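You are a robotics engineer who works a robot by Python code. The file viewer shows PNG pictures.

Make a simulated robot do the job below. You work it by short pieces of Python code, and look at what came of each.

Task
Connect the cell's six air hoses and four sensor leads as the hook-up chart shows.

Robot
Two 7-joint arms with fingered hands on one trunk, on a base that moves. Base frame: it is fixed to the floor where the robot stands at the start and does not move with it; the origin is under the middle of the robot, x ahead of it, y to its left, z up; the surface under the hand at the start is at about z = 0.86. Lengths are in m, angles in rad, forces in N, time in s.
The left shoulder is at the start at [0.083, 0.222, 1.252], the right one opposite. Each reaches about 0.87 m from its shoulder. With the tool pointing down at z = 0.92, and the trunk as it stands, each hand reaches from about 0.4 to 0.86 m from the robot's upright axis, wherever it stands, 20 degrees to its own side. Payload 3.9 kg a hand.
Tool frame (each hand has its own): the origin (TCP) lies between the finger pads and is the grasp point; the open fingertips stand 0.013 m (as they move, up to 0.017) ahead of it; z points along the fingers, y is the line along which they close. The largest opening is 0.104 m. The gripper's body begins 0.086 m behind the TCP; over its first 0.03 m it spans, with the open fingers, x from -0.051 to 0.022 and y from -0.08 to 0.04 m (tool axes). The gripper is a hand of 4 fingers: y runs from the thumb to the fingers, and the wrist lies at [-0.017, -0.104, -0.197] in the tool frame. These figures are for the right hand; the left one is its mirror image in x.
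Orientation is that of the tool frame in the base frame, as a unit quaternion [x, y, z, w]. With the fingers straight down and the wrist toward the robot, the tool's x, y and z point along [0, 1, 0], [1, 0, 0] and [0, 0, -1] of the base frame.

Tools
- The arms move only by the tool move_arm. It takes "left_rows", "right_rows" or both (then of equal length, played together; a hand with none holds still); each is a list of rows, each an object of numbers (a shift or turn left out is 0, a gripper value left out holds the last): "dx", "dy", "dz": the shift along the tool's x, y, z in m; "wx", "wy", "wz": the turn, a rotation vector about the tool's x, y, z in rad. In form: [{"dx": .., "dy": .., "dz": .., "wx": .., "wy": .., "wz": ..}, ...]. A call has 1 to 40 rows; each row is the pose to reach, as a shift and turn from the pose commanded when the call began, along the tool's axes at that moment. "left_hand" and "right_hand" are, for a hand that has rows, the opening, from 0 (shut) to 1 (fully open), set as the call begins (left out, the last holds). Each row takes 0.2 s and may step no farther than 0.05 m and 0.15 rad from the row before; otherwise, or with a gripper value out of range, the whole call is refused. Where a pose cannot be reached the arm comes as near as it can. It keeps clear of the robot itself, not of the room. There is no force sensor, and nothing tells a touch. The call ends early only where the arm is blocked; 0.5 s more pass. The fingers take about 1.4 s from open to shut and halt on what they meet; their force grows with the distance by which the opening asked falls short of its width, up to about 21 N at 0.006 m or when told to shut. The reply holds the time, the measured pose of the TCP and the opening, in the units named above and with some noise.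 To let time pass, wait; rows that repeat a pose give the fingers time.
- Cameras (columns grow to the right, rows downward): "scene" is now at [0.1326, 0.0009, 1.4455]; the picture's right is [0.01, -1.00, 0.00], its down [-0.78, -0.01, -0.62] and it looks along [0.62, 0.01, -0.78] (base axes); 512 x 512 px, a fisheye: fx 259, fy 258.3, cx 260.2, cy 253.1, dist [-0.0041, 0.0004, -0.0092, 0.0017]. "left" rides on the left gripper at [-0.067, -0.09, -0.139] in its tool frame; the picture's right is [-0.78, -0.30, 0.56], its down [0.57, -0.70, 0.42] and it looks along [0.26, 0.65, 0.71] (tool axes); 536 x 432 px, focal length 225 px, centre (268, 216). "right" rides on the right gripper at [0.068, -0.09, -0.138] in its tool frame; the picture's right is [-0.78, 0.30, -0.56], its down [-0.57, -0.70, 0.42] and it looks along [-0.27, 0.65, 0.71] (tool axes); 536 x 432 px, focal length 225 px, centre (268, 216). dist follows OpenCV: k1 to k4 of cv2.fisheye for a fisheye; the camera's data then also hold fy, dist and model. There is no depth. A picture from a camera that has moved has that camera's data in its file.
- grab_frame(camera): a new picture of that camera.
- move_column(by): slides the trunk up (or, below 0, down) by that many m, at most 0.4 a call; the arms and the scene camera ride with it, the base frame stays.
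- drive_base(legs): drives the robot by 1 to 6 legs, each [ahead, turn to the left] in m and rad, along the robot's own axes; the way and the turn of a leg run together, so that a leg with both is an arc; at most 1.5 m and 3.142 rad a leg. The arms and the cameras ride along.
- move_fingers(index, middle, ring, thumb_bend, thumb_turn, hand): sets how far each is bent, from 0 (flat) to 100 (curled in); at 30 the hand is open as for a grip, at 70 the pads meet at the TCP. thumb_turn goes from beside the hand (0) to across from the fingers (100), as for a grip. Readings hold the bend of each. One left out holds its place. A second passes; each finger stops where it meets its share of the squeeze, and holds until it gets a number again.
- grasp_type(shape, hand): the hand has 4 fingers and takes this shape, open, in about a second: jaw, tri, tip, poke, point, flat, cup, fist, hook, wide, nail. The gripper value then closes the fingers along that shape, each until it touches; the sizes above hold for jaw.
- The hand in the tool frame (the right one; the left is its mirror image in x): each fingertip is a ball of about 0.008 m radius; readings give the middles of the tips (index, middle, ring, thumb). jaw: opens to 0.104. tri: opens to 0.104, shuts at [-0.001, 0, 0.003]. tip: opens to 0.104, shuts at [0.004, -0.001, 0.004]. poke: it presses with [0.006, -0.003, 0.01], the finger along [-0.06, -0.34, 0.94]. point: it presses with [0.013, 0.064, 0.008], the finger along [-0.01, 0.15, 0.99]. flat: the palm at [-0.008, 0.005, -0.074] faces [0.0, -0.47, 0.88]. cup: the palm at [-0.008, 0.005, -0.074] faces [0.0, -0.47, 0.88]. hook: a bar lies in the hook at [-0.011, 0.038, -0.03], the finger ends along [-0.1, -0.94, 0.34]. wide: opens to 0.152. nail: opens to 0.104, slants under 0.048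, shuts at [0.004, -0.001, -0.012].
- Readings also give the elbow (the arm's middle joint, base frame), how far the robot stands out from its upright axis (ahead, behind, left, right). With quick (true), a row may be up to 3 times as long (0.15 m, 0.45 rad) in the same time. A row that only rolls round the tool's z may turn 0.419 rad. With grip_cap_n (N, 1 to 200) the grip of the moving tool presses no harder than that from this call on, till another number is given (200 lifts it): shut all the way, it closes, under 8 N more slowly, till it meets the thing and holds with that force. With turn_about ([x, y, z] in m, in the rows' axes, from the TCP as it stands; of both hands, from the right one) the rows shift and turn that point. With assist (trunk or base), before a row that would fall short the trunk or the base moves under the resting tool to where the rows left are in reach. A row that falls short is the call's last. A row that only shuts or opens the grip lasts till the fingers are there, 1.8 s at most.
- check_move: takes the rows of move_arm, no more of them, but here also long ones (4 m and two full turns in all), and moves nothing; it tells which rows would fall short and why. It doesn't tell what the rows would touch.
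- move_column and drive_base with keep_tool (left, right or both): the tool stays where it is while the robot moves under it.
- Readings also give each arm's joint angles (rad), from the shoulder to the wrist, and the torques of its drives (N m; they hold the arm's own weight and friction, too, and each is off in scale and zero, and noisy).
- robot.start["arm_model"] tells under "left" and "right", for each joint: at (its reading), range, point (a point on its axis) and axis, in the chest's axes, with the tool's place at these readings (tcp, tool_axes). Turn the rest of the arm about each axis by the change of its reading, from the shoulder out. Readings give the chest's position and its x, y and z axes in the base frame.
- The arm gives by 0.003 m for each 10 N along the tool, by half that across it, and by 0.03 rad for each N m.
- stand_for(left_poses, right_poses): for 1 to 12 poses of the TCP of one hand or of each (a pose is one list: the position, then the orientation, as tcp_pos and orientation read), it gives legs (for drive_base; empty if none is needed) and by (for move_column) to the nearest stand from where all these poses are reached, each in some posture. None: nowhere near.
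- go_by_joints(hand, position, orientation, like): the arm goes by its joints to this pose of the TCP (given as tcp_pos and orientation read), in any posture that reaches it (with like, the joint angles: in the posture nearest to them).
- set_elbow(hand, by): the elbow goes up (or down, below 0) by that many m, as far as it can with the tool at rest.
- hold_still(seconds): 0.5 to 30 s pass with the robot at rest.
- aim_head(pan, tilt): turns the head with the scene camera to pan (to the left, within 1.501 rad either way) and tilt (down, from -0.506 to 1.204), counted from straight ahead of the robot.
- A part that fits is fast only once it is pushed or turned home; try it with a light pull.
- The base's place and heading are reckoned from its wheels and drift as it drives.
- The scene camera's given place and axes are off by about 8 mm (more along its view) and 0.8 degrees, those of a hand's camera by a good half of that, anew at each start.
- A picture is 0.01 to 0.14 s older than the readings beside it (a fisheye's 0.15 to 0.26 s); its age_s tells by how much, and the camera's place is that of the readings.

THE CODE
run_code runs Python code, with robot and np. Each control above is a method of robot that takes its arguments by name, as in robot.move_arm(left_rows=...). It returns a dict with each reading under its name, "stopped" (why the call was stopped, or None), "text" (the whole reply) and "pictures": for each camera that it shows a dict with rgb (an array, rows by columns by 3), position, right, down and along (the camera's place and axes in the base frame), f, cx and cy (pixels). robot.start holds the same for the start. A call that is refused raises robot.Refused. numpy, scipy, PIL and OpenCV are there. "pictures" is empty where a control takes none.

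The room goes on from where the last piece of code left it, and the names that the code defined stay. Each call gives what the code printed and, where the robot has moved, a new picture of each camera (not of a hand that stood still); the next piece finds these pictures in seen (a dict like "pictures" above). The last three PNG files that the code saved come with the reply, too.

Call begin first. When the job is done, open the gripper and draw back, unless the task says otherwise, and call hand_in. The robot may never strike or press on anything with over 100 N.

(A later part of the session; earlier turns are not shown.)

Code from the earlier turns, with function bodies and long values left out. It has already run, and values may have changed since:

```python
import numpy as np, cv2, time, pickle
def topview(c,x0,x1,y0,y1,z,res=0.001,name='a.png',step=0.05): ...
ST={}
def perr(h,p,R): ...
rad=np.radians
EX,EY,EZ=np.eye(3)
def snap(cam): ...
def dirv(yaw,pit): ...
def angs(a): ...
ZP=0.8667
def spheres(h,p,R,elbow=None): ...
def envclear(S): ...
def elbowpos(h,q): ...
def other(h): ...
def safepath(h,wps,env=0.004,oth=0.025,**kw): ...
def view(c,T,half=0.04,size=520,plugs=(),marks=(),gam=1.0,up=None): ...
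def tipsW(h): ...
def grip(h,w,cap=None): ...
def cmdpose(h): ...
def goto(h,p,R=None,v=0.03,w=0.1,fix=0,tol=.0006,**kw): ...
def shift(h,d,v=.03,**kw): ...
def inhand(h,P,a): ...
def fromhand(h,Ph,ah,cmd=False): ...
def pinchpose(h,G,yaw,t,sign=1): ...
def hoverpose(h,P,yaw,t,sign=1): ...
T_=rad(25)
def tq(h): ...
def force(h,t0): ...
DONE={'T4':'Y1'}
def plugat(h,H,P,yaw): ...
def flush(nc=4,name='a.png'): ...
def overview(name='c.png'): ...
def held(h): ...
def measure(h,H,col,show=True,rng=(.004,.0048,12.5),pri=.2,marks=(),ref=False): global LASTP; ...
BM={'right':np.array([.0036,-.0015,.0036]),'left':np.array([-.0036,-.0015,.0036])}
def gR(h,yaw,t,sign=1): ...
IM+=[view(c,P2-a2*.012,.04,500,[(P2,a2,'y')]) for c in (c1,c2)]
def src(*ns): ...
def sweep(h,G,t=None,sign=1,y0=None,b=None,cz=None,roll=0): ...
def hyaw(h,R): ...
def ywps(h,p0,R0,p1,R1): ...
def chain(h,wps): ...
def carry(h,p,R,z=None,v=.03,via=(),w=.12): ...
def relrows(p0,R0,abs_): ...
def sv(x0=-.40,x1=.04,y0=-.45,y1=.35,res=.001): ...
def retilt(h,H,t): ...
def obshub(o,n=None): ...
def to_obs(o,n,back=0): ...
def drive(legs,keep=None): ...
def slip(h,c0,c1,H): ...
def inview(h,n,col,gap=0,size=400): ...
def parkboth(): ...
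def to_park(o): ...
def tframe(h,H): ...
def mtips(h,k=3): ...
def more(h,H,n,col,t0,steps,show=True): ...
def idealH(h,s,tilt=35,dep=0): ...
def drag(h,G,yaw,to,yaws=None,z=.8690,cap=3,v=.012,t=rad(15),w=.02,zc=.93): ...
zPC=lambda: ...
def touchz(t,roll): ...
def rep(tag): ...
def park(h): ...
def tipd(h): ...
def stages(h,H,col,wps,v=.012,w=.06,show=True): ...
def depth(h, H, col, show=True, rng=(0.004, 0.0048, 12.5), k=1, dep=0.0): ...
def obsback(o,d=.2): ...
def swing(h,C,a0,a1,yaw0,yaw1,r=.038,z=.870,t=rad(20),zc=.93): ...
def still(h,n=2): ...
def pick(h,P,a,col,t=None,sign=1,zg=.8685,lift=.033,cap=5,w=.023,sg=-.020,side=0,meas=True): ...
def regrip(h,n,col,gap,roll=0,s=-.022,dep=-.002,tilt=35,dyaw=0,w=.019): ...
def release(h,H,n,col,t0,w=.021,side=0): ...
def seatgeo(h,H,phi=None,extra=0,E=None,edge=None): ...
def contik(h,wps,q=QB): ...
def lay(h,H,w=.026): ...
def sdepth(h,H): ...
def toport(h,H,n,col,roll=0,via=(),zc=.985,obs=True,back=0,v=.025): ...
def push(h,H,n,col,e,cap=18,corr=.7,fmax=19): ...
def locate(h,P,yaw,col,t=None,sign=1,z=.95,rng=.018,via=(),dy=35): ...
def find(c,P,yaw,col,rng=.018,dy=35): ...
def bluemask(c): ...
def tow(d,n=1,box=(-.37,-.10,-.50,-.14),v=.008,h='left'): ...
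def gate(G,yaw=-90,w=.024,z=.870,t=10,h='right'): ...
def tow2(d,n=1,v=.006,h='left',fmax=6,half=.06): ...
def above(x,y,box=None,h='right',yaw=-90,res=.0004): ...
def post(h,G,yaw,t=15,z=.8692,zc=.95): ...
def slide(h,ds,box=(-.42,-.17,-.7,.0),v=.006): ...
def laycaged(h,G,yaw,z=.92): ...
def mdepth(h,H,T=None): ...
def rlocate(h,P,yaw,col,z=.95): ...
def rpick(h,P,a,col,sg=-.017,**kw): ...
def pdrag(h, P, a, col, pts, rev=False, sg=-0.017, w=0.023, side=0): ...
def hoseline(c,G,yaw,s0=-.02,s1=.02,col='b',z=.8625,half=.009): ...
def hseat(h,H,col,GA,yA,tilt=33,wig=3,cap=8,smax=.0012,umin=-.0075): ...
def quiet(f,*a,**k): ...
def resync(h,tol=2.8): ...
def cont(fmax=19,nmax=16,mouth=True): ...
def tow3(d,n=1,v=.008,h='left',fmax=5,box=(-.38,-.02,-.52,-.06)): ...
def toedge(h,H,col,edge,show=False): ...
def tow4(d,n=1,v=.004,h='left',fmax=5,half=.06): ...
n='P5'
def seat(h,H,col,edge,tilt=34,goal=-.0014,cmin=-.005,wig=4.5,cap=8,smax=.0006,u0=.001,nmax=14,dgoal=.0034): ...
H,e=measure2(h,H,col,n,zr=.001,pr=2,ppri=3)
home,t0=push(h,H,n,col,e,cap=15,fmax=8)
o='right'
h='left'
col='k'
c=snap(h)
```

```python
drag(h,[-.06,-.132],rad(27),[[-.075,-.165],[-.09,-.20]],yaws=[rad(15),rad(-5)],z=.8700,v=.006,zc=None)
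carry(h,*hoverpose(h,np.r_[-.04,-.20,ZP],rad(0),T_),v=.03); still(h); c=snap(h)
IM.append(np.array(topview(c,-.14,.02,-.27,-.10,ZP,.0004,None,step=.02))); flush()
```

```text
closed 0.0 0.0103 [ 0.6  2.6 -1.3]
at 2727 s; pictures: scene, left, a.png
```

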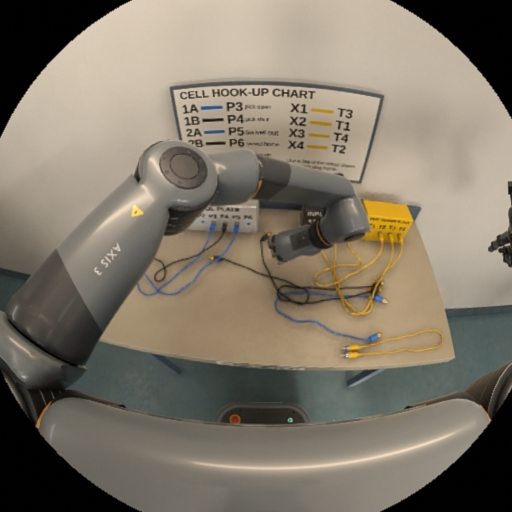

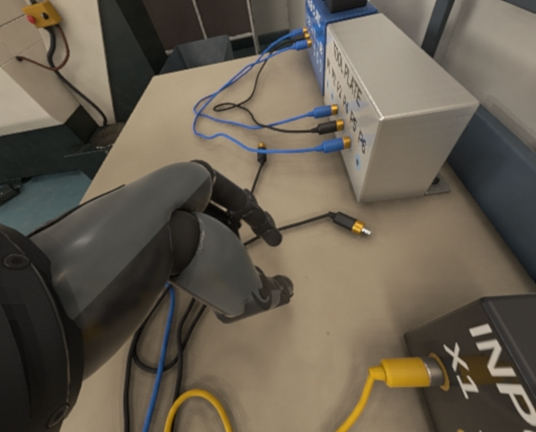

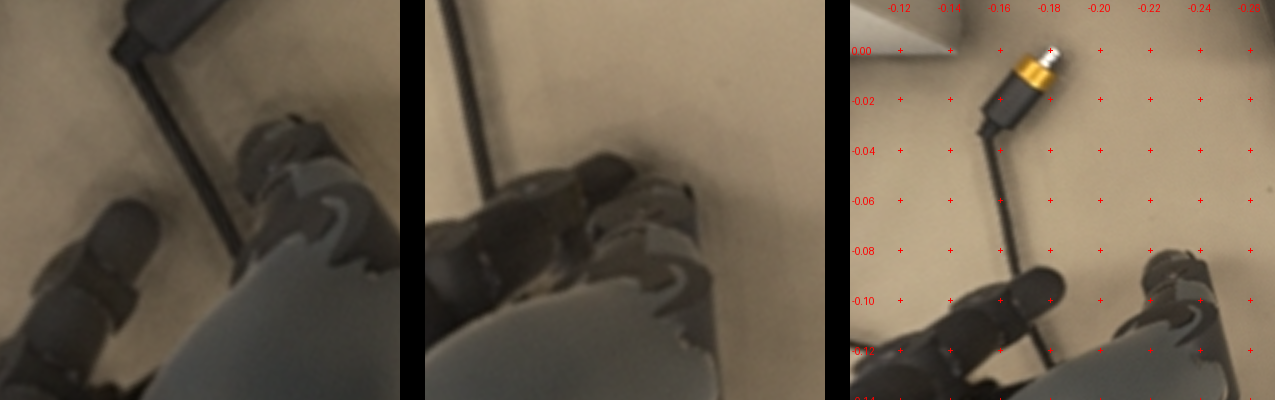

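```python
P,a,ok=find(snap(h),[-.007,-.176],rad(-38),col); print(ok); grip(h,.022)
G=P-.019*a; G[2]=.8685
for dy in (0,10,20):
    p,R=pinchpose(h,G,angs(a)[0]+rad(dy),T_); S=spheres(h,p,R,elbowpos(h,np.array(ST[h+'_joint angles']))); print(dy,envclear(S).round(3)[:14])
flush()
```

```text
edge ds 0.1 dy 1.3 dyaw -6.8 score 0.85
located [-0.0061 -0.1768] yaw -39.5 coarse 0.198 fit 0.213 moved 1.2 mm
True
0 [0.002 0.004 0.002 0.005 0.012 0.046 0.017 0.025 0.026 0.044 0.057 0.036 0.058 0.092]
10 [0.002 0.004 0.008 0.013 0.02  0.046 0.017 0.025 0.026 0.044 0.059 0.04  0.06  0.091]
20 [0.002 0.004 0.013 0.021 0.028 0.046 0.017 0.025 0.026 0.044 0.059 0.044 0.062 0.077]
at 2728 s; pictures: scene, a.png
```

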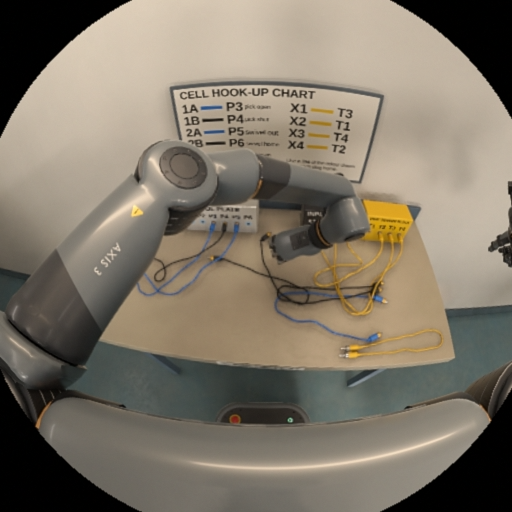

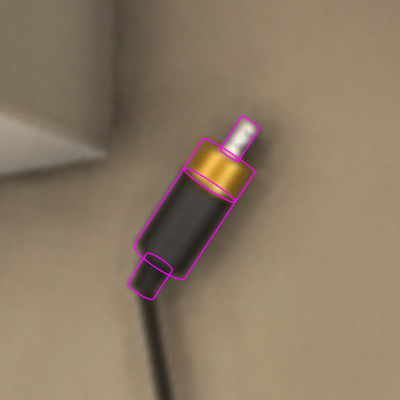

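```python
G=P-.017*a; a2=dirv(angs(a)[0]+rad(12),0)
pdrag(h,G+.017*a2,a2,col,[(-.035,-.195,-10),(-.05,-.205,0)],w=.022)
P,a,ok=locate(h,[-.05,-.205],rad(-8),col,z=None); print(ok); flush()
```

```text
closed 25.9
 slid -0.035 -0.195 -10 24.7 [ 1.9  2.2 -0.4]
 slid -0.05 -0.205 0 24.7 [ 2.9  2.9 -0.1]
edge ds -0.5 dy -0.2 dyaw -1.0 score 0.01
located [-0.0565 -0.2221] yaw -2.3 coarse 0.470 fit 0.449 moved 5.1 mm
False
at 2742 s; pictures: scene, left, a.png
```

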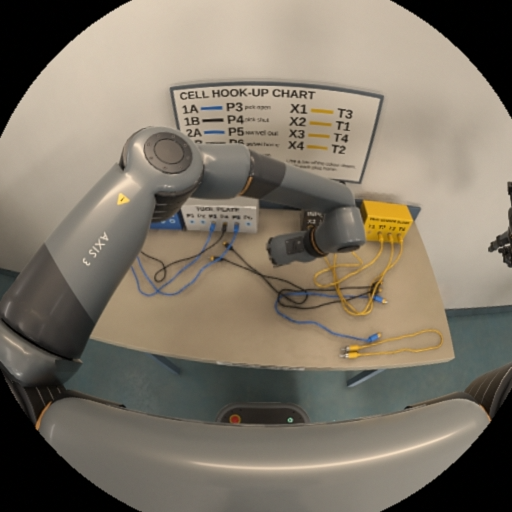

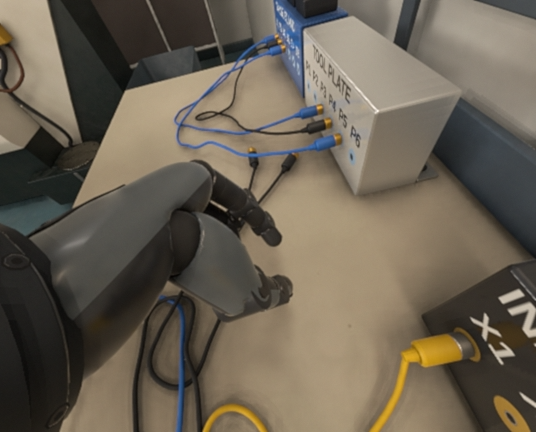

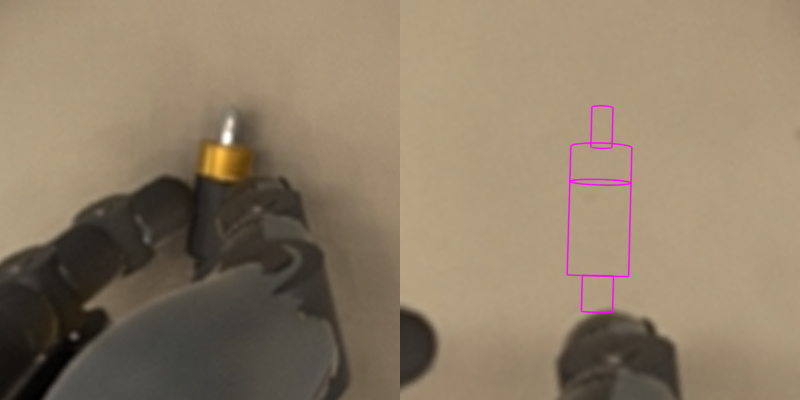

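```python
resync(h)
carry(h,*hoverpose(h,np.r_[-.09,-.11,ZP],rad(40),rad(20)),v=.03); still(h); c=snap(h)
IM.append(np.array(topview(c,-.18,0,-.20,0,.864,.0003,None,step=.02))); flush()
```

```text
at 2745 s; pictures: scene, left, a.png
```

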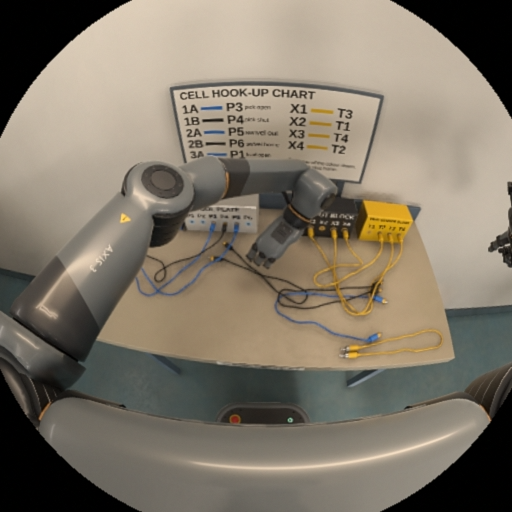

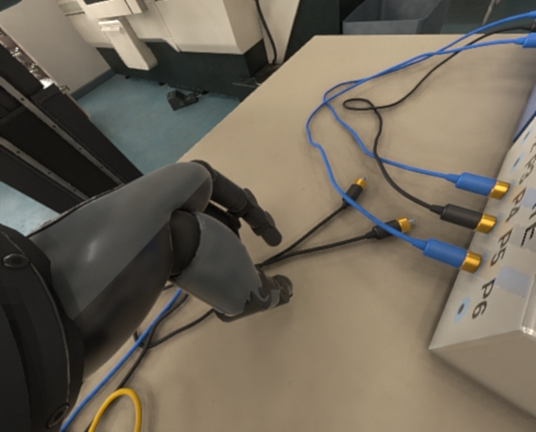

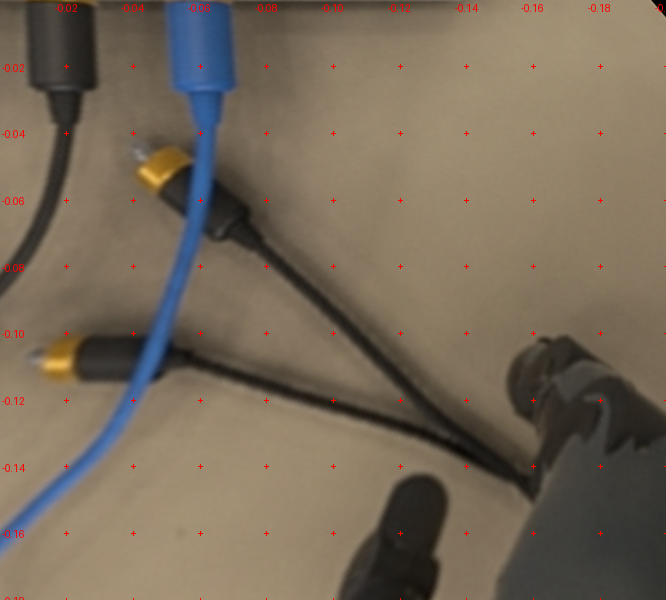

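```python
grip(h,0,cap=3)
post(h,[-.097,-.085],40,t=15,z=.8685,zc=None)
W=[pinchpose(h,[x,y,.8688],rad(yw),rad(15)) for x,y,yw in ((-.075,-.11,30),(-.06,-.145,15),(-.055,-.175,5))]
t0=tq(h); safepath(h,chain(h,W),v=.005,w=.06); print(force(h,t0),np.round(tipsW(h),4)); IM.append(view(snap(h),np.array([-.04,-.17,.866]),.06,400))
shift(h,[0,-.004,0],v=.003); shift(h,[0,0,.03],v=.01); grip(h,.022)
carry(h,*hoverpose(h,np.r_[-.02,-.18,ZP],rad(-10),T_),v=.03); still(h); c=snap(h)
IM.append(np.array(topview(c,-.14,.03,-.26,-.06,ZP,.0004,None,step=.02))); flush()
```

```text
post [ 0.7  0.9 -6.3] [[-0.0981 -0.082   0.8726]
 [-0.0953 -0.094   0.8718]]
[-0.  -0.7 -0.7] [[-0.0533 -0.1699  0.8729]
 [-0.0575 -0.1813  0.8736]]
at 2760 s; pictures: scene, left, a.png
```

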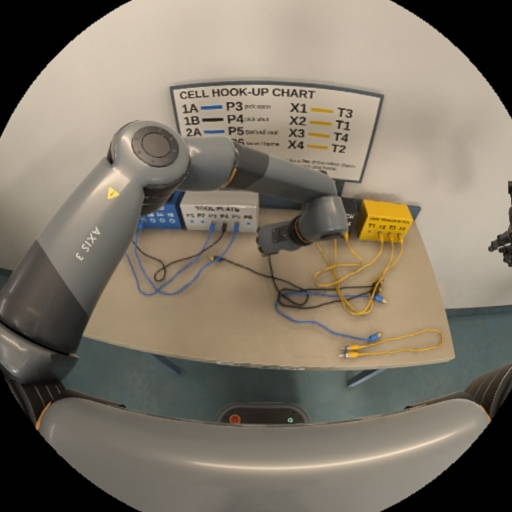

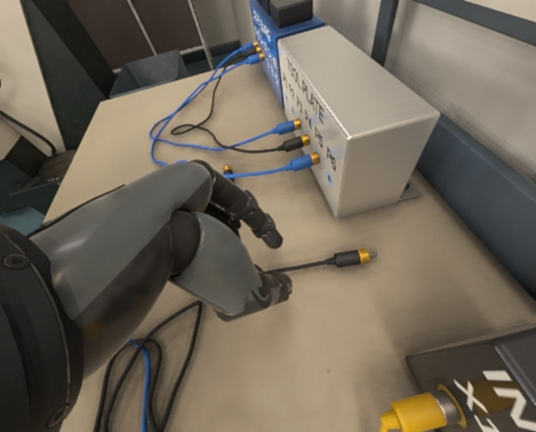

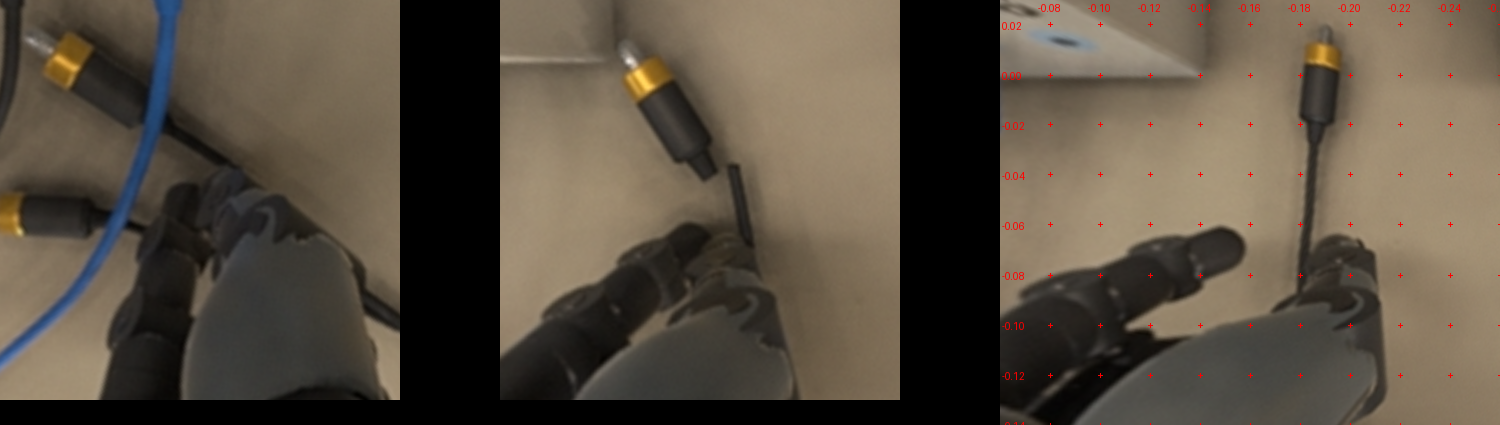

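```python
P,a,ok=find(snap(h),[.012,-.189],rad(-4),col); print(ok)
G=P-.02*a; G[2]=.8685; p,R=pinchpose(h,G,angs(a)[0],T_); S=spheres(h,p,R,elbowpos(h,np.array(ST[h+'_joint angles']))); cl=envclear(S); print(cl.round(3))
if ok and cl[2:].min()>.005:
    H=pick(h,P,a,col,lift=.015)
    if held(h) and tipd(h)>23:
        stages(h,H,col,[plugat(h,H,[-.01,-.195,.92],0),plugat(h,H,[-.03,-.205,.965],0)],show=False)
        toedge(h,H,col,'Xl'); H,dep=seat(h,H,col,'Xl',u0=.001)
flush()
```

```text
edge ds 0.3 dy 0.7 dyaw -1.7 score 0.69
located [ 0.0103 -0.1897] yaw -7.4 coarse 0.136 fit 0.191 moved 1.4 mm
True
[0.002 0.004 0.014 0.019 0.027 0.046 0.017 0.025 0.026 0.028 0.03  0.048 0.035 0.046 0.068 0.049 0.133 0.195 0.241 0.278 0.315]
down [-0.3  0.2  0.1] [ 0.3 -0.  -0.2] closed 0.0078 25.7 -0.4 | 0.0067 26.2 -1.0 | 0.0067 26.2 -0.1 | 0.0067 26.2 1.0 | 0.0067 26.2 1.4 | up 0.0065 15.9
edge ds 2.9 dy -9.2 dyaw -7.6 score 0.66
off by height 4.0
at 2768 s; pictures: scene, left, a.png
```

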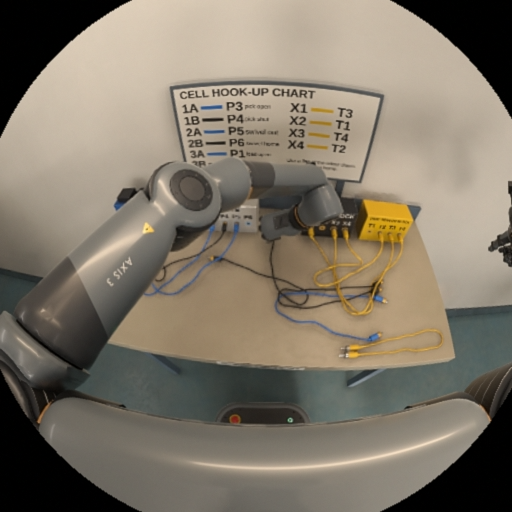

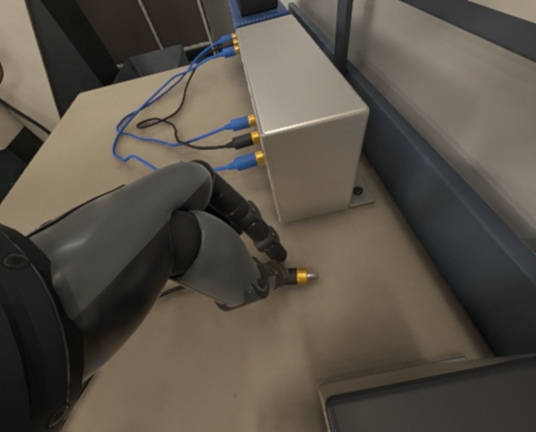

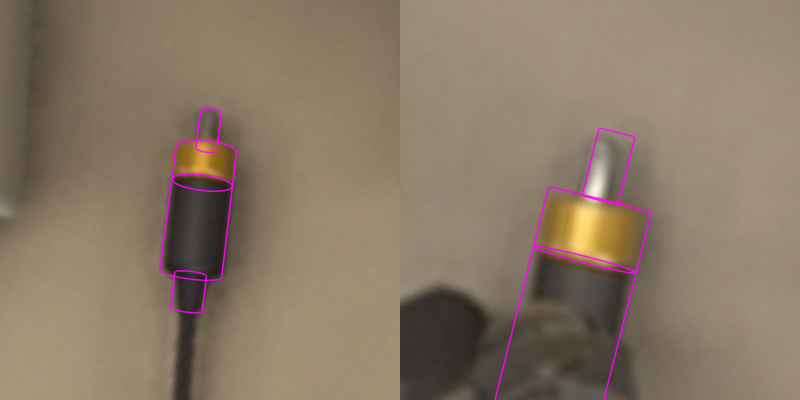

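```python
def pick(h,P,a,col,t=None,sign=1,zg=.8685,lift=.033,cap=5,w=.023,sg=-.020,side=0,meas=True):
    t=T_ if t is None else t
    yaw=angs(a)[0]; G=P+sg*a; G[2]=zg; so=np.cross(EZ,dirv(yaw,0))*side
    p,R=pinchpose(h,G,yaw,t,sign)
    if w: grip(h,w)
    safepath(h,[(p+so+[0,0,.025],R)]); goto(h,p+so+[0,0,.014 if side else .008],R,v=.008); e=perr(h,p+so,R)[0]; t0=tq(h); e[2]=0
    if side: goto(h,p+so+.7*e+[0,0,.002],R,v=.003)
    goto(h,p+0.7*e,R,v=.0025); ex=0
    while ex<3 and force(h,t0)[2]>-1.8: shift(h,[0,0,-.001],v=.001); ex+=1
    print('down',ex,(perr(h,p,R)[0]*1000).round(1),force(h,t0),end=' ')
    grip(h,0,cap=cap); print('closed',ST[h+'_gripper_width'],tipd(h),force(h,t0)[2],end=' | ')
    still(h,4); print(ST[h+'_gripper_width'],tipd(h),force(h,t0)[2],end=' | ')
    H=inhand(h,P,a)
    for k in range(3+ex):
        shift(h,[0,0,.001],v=.001); print(tipd(h),force(h,t0)[2],end=' | ')
    shift(h,[0,0,lift-.003],v=.006); print('up',ST[h+'_gripper_width'],tipd(h))
    if sign>0 and meas and held(h):
        H=measure(h,H,col); print('off by height %.1f'%((H[0]+H[1]*((BM[h]-H[0])@H[1])-BM[h])@tframe(h,H)[1]*1000))
    else: c=snap(h); P1,a1=fromhand(h,*H); IM.append(view(c,P1,.05,400,[(P1,a1,col)],gam=.75))
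    return H
shift(h,[0,0,.015],v=.01)
P,a,ok=locate(h,[.012,-.189],rad(-4),col,z=None); print(ok)
if ok:
    H=pick(h,P,a,col,lift=.015,sg=-.019)
    if held(h) and tipd(h)>23:
        stages(h,H,col,[plugat(h,H,[-.01,-.195,.92],0),plugat(h,H,[-.03,-.205,.965],0)],show=False)
        toedge(h,H,col,'Xl'); H,dep=seat(h,H,col,'Xl',u0=.001)
flush()
```

```text
edge ds -0.1 dy -0.5 dyaw 4.2 score 0.74
located [ 0.0133 -0.1979] yaw -6.5 coarse 0.129 fit 0.191 moved 0.4 mm
True
down 2 [1.9 2.7 0.2] [-0.6 -0.9 -3.4] closed 0.0048 23.9 -6.0 | 0.0038 24.0 -5.1 | 24.0 -3.1 | 25.9 0.5 | 25.8 1.7 | 24.8 2.3 | 24.8 2.8 | up 0.004 24.8
edge ds -2.1 dy -4.9 dyaw -3.2 score 0.72
off by height 4.9
 at [-0.033 -0.195  0.927] tips 24.8 0.004 [0.07 0.17 0.97]
 at [-0.053 -0.205  0.972] tips 24.8 0.004 [0.1  0.17 0.96]
 at [-0.049 -0.247  0.993] tips 24.8 0.004 [ 0.25 -1.63  0.89]
 at [ 0.011 -0.25   0.988] tips 24.8 0.004 [ 0.48 -1.74  0.89]
no ports
  free 7.9/8.9 [ 0.   1.9 -1.5]
  free 7.7/7.9 [ 0.  -0.4  0.3]
off 4.9
  cmd 1.0 at 3.7 lat [ 0.  -1.1  0.8] F 4.9 slip -0.6 0.6 net 0.0 (0.92) 26.7 depth 5.5
  cmd 0.4 at 2.6 lat [ 0.  -0.5  0.4] F 5.7 slip -0.8 0.7 net 0.0 (0.92) 26.4 depth 5.1
  cmd -0.2 at 2.2 lat [ 0.   0.2 -0.2] F 6.9 slip -0.7 1.2 net 0.3 (0.91) 26.4 depth 3.1
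  cmd -0.8 at 1.7 lat [ 0.   0.2 -0.1] F 7.4 slip -0.7 1.4 net 0.5 (0.91) 26.4 depth 2.8
  cmd -0.8 at 1.0 lat [ 0.   0.1 -0.1] F 4.9 slip -0.6 2.4 net 1.8 (0.91) 26.3 depth 2.1
edge ds -0.7 dy 0.6 dyaw -1.3 score 0.85
seated 25.0 0.004 depth 3.5
at 2811 s; pictures: scene, left, a.png
```

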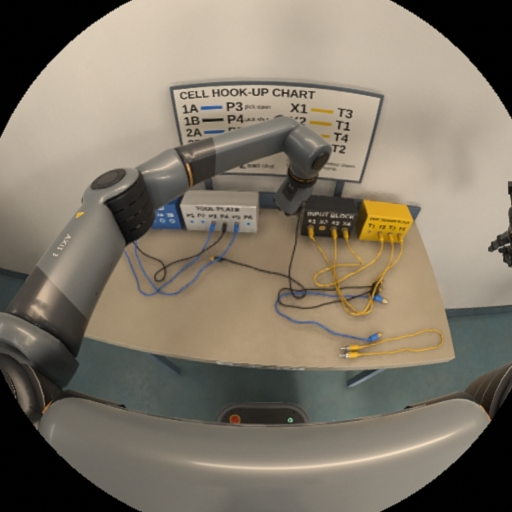

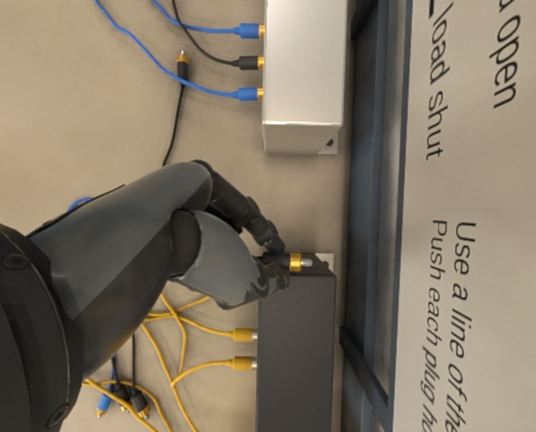

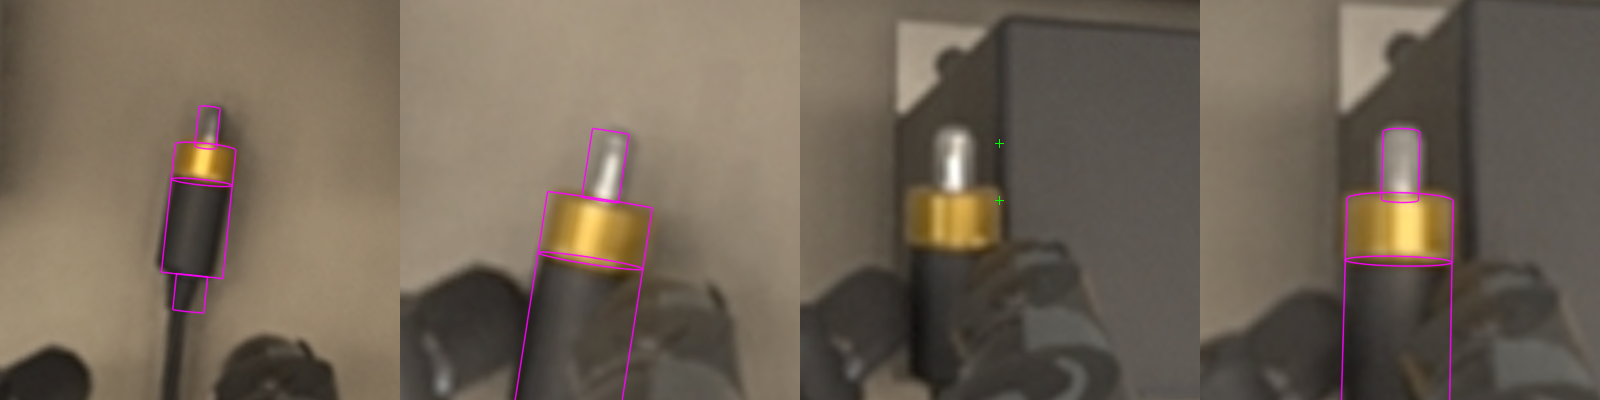

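```python
H,dep=seat(h,H,col,'Xl',u0=.0005,dgoal=.0015,smax=.0005); flush()
```

```text
free 6.0/6.0 [ 0.   1.5 -1.2]
  free 3.8/5.0 [ 0.  -0.2  0.2]
off 1.0
  cmd 0.5 at 1.3 lat [ 0.  -0.2  0.2] F 1.6 slip -0.2 0.8 net 0.6 (0.99) 26.5 depth 3.9
  cmd -0.1 at 0.3 lat [ 0.   1.7 -1.3] F 1.2 slip -0.2 0.9 net 0.7 (0.99) 26.5 depth 3.6
edge ds 0.4 dy -0.1 dyaw 1.0 score 0.87
seated 25.8 0.0048 depth 3.0
at 2824 s; pictures: scene, a.png
```

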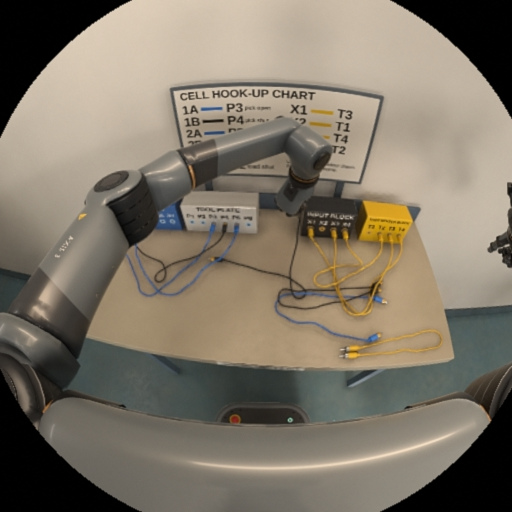

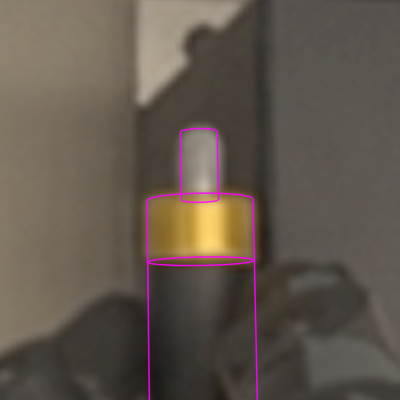

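```python
grip(h,0,cap=10); p0,R0=cmdpose(h)
safepath(h,chain(h,[(p0+[-.07,.02,.01],R0),plugat(h,H,[-.14,-.13,.98],rad(40)),plugat(h,H,[-.25,-.04,.94],rad(90)),plugat(h,H,[-.31,.0,.91],rad(110))]),v=.02,w=.1); print(tipd(h))
o='right'; carry(o,*pinchpose(o,[-.13,-.22,.96],rad(-165),rad(15)),z=1.0,v=.04); still(o)
c=snap(o); IM.append(np.array(topview(c,-.33,-.10,-.36,-.08,.866,.0003,None,step=.02))); flush()
```

```text
25.8
at 2837 s; pictures: scene, right, left, a.png
```

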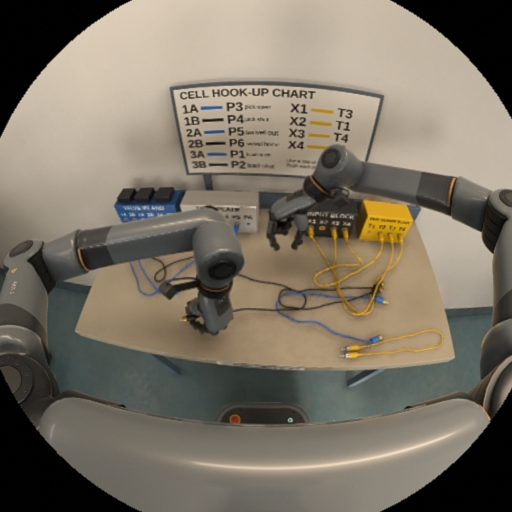

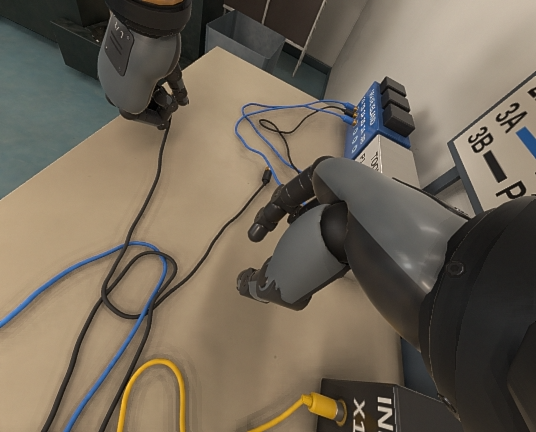

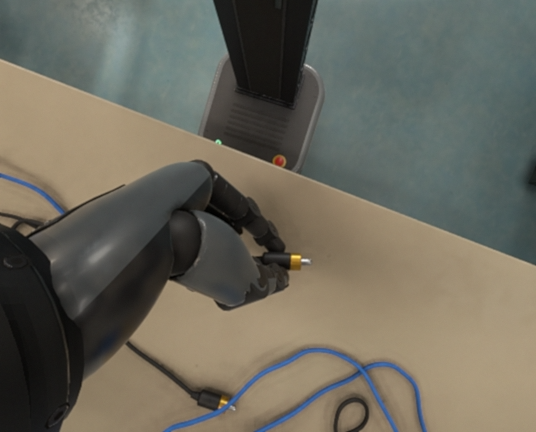

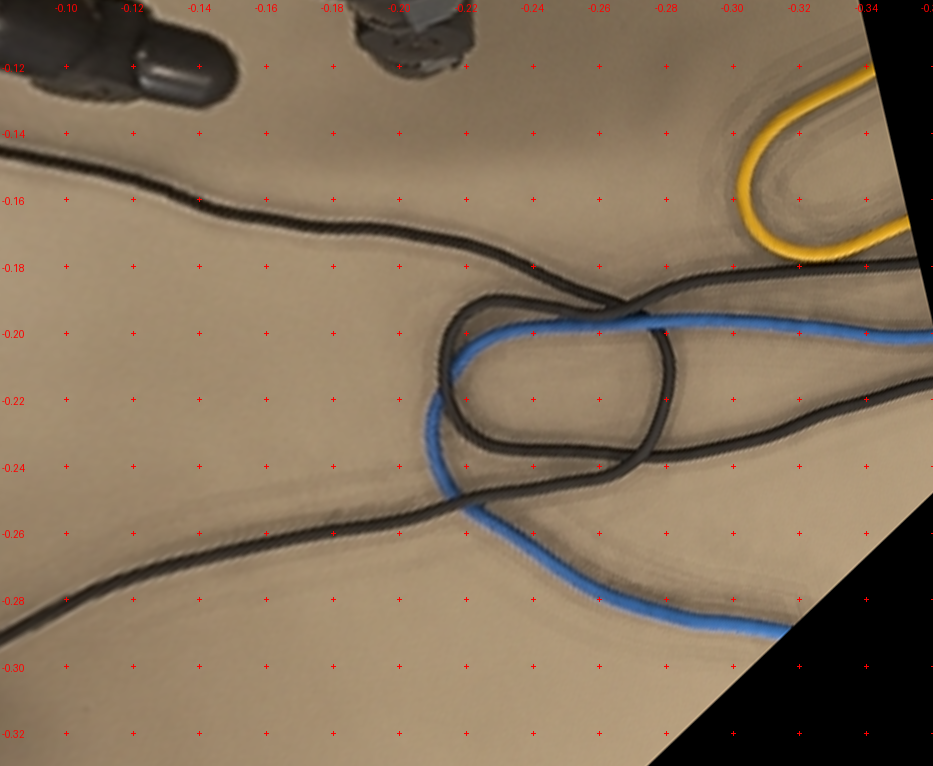

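```python
tL=tq(h)
def tow5(d,n,box=(-.35,-.05,-.45,-.0),v=.008,h='left',fmax=4.5):
    for k in range(n):
        p0,R0=cmdpose(h); safepath(h,[(p0+d,R0)],v=v); F=force(h,tL); print(cmdpose(h)[0],tipd(h),F)
        IM.append(np.array(topview(snap(other(h)),*box,.866,.0009,None)))
        if not held(h): break
carry(o,*pinchpose(o,[-.10,-.27,.99],rad(-165),rad(15)),v=.04)
tow5([-.003,.05,0],3); flush(3)
```

```text
[-0.3051  0.0277  0.9126] 26.8 [0.1 0.4 0.7]
[-0.3081  0.0777  0.9126] 26.8 [-0.1  1.7 -1.2]
[-0.3111  0.1277  0.9126] 26.8 [-0.2  2.5 -1.1]
at 2846 s; pictures: scene, right, left, a.png
```

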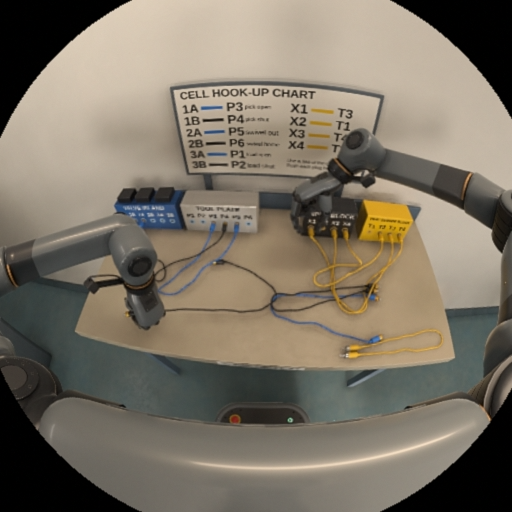

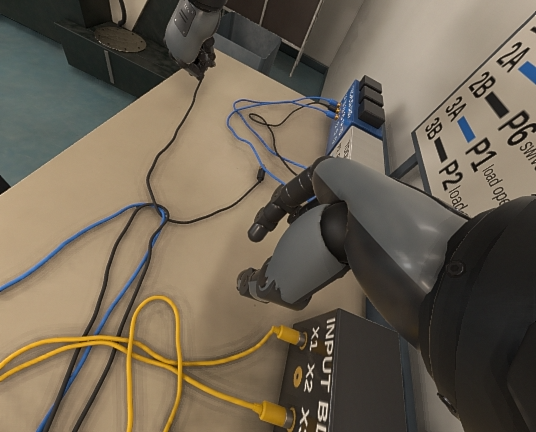

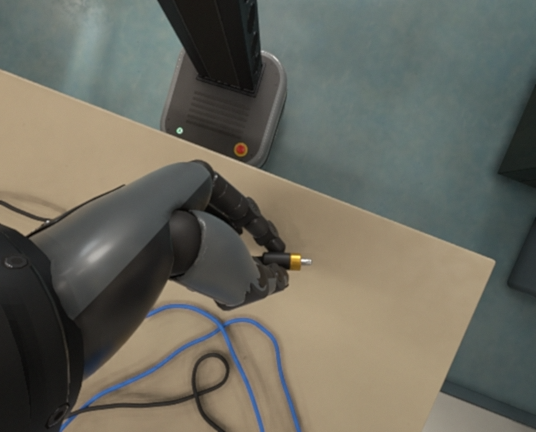

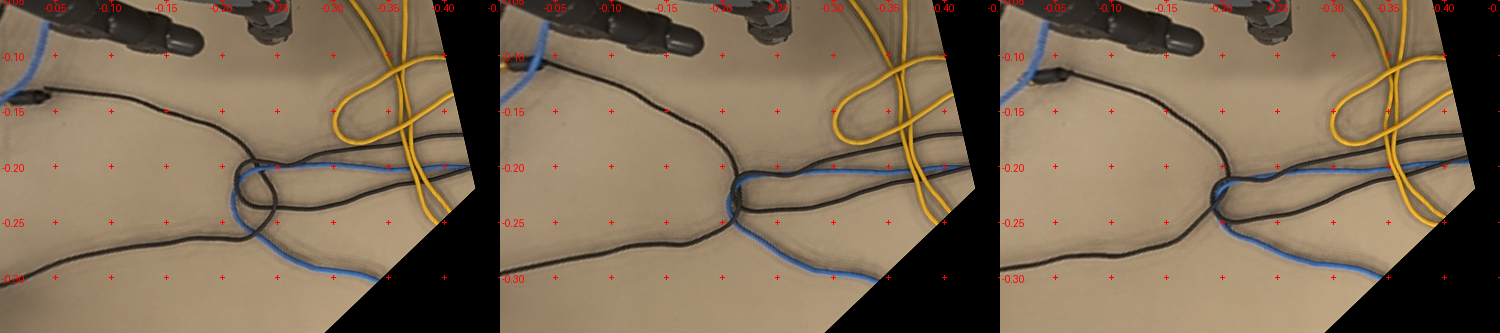

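```python
tow5([-.002,.035,0],3,box=(-.38,-.05,-.45,.02)); flush(3)
```

```text
[-0.3131  0.1627  0.9126] 26.8 [-0.1  3.  -0.7]
[-0.3151  0.1977  0.9126] 26.8 [-0.2  3.7 -2.3]
[-0.3171  0.2327  0.9126] 26.8 [-0.2  3.8  0.5]
at 2853 s; pictures: scene, left, a.png
```

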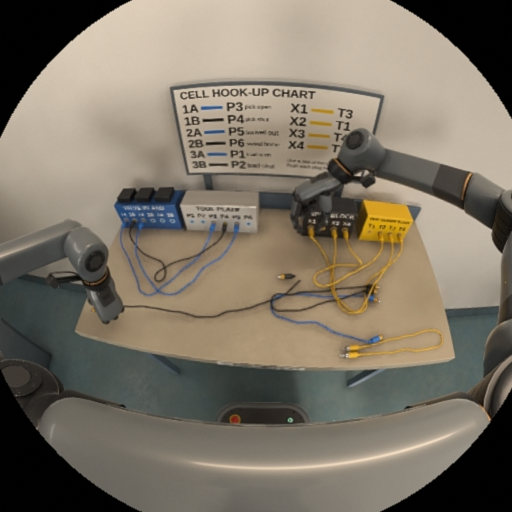

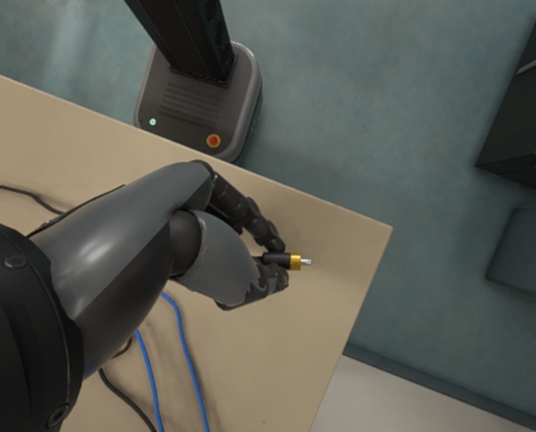

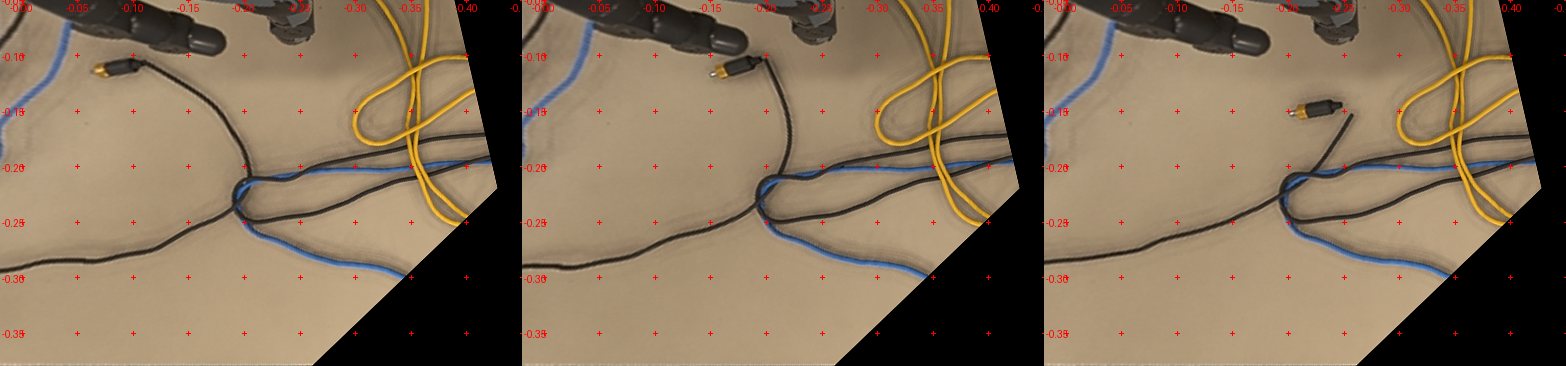

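```python
for k in range(3):
    c=snap(o); IM.append(np.array(topview(c,-.24,-.10,-.30,-.16,.866,.0003,None,step=.02))); robot.hold_still(seconds=1.5)
flush(3)
```

```text
at 2858 s; pictures: scene, a.png
```

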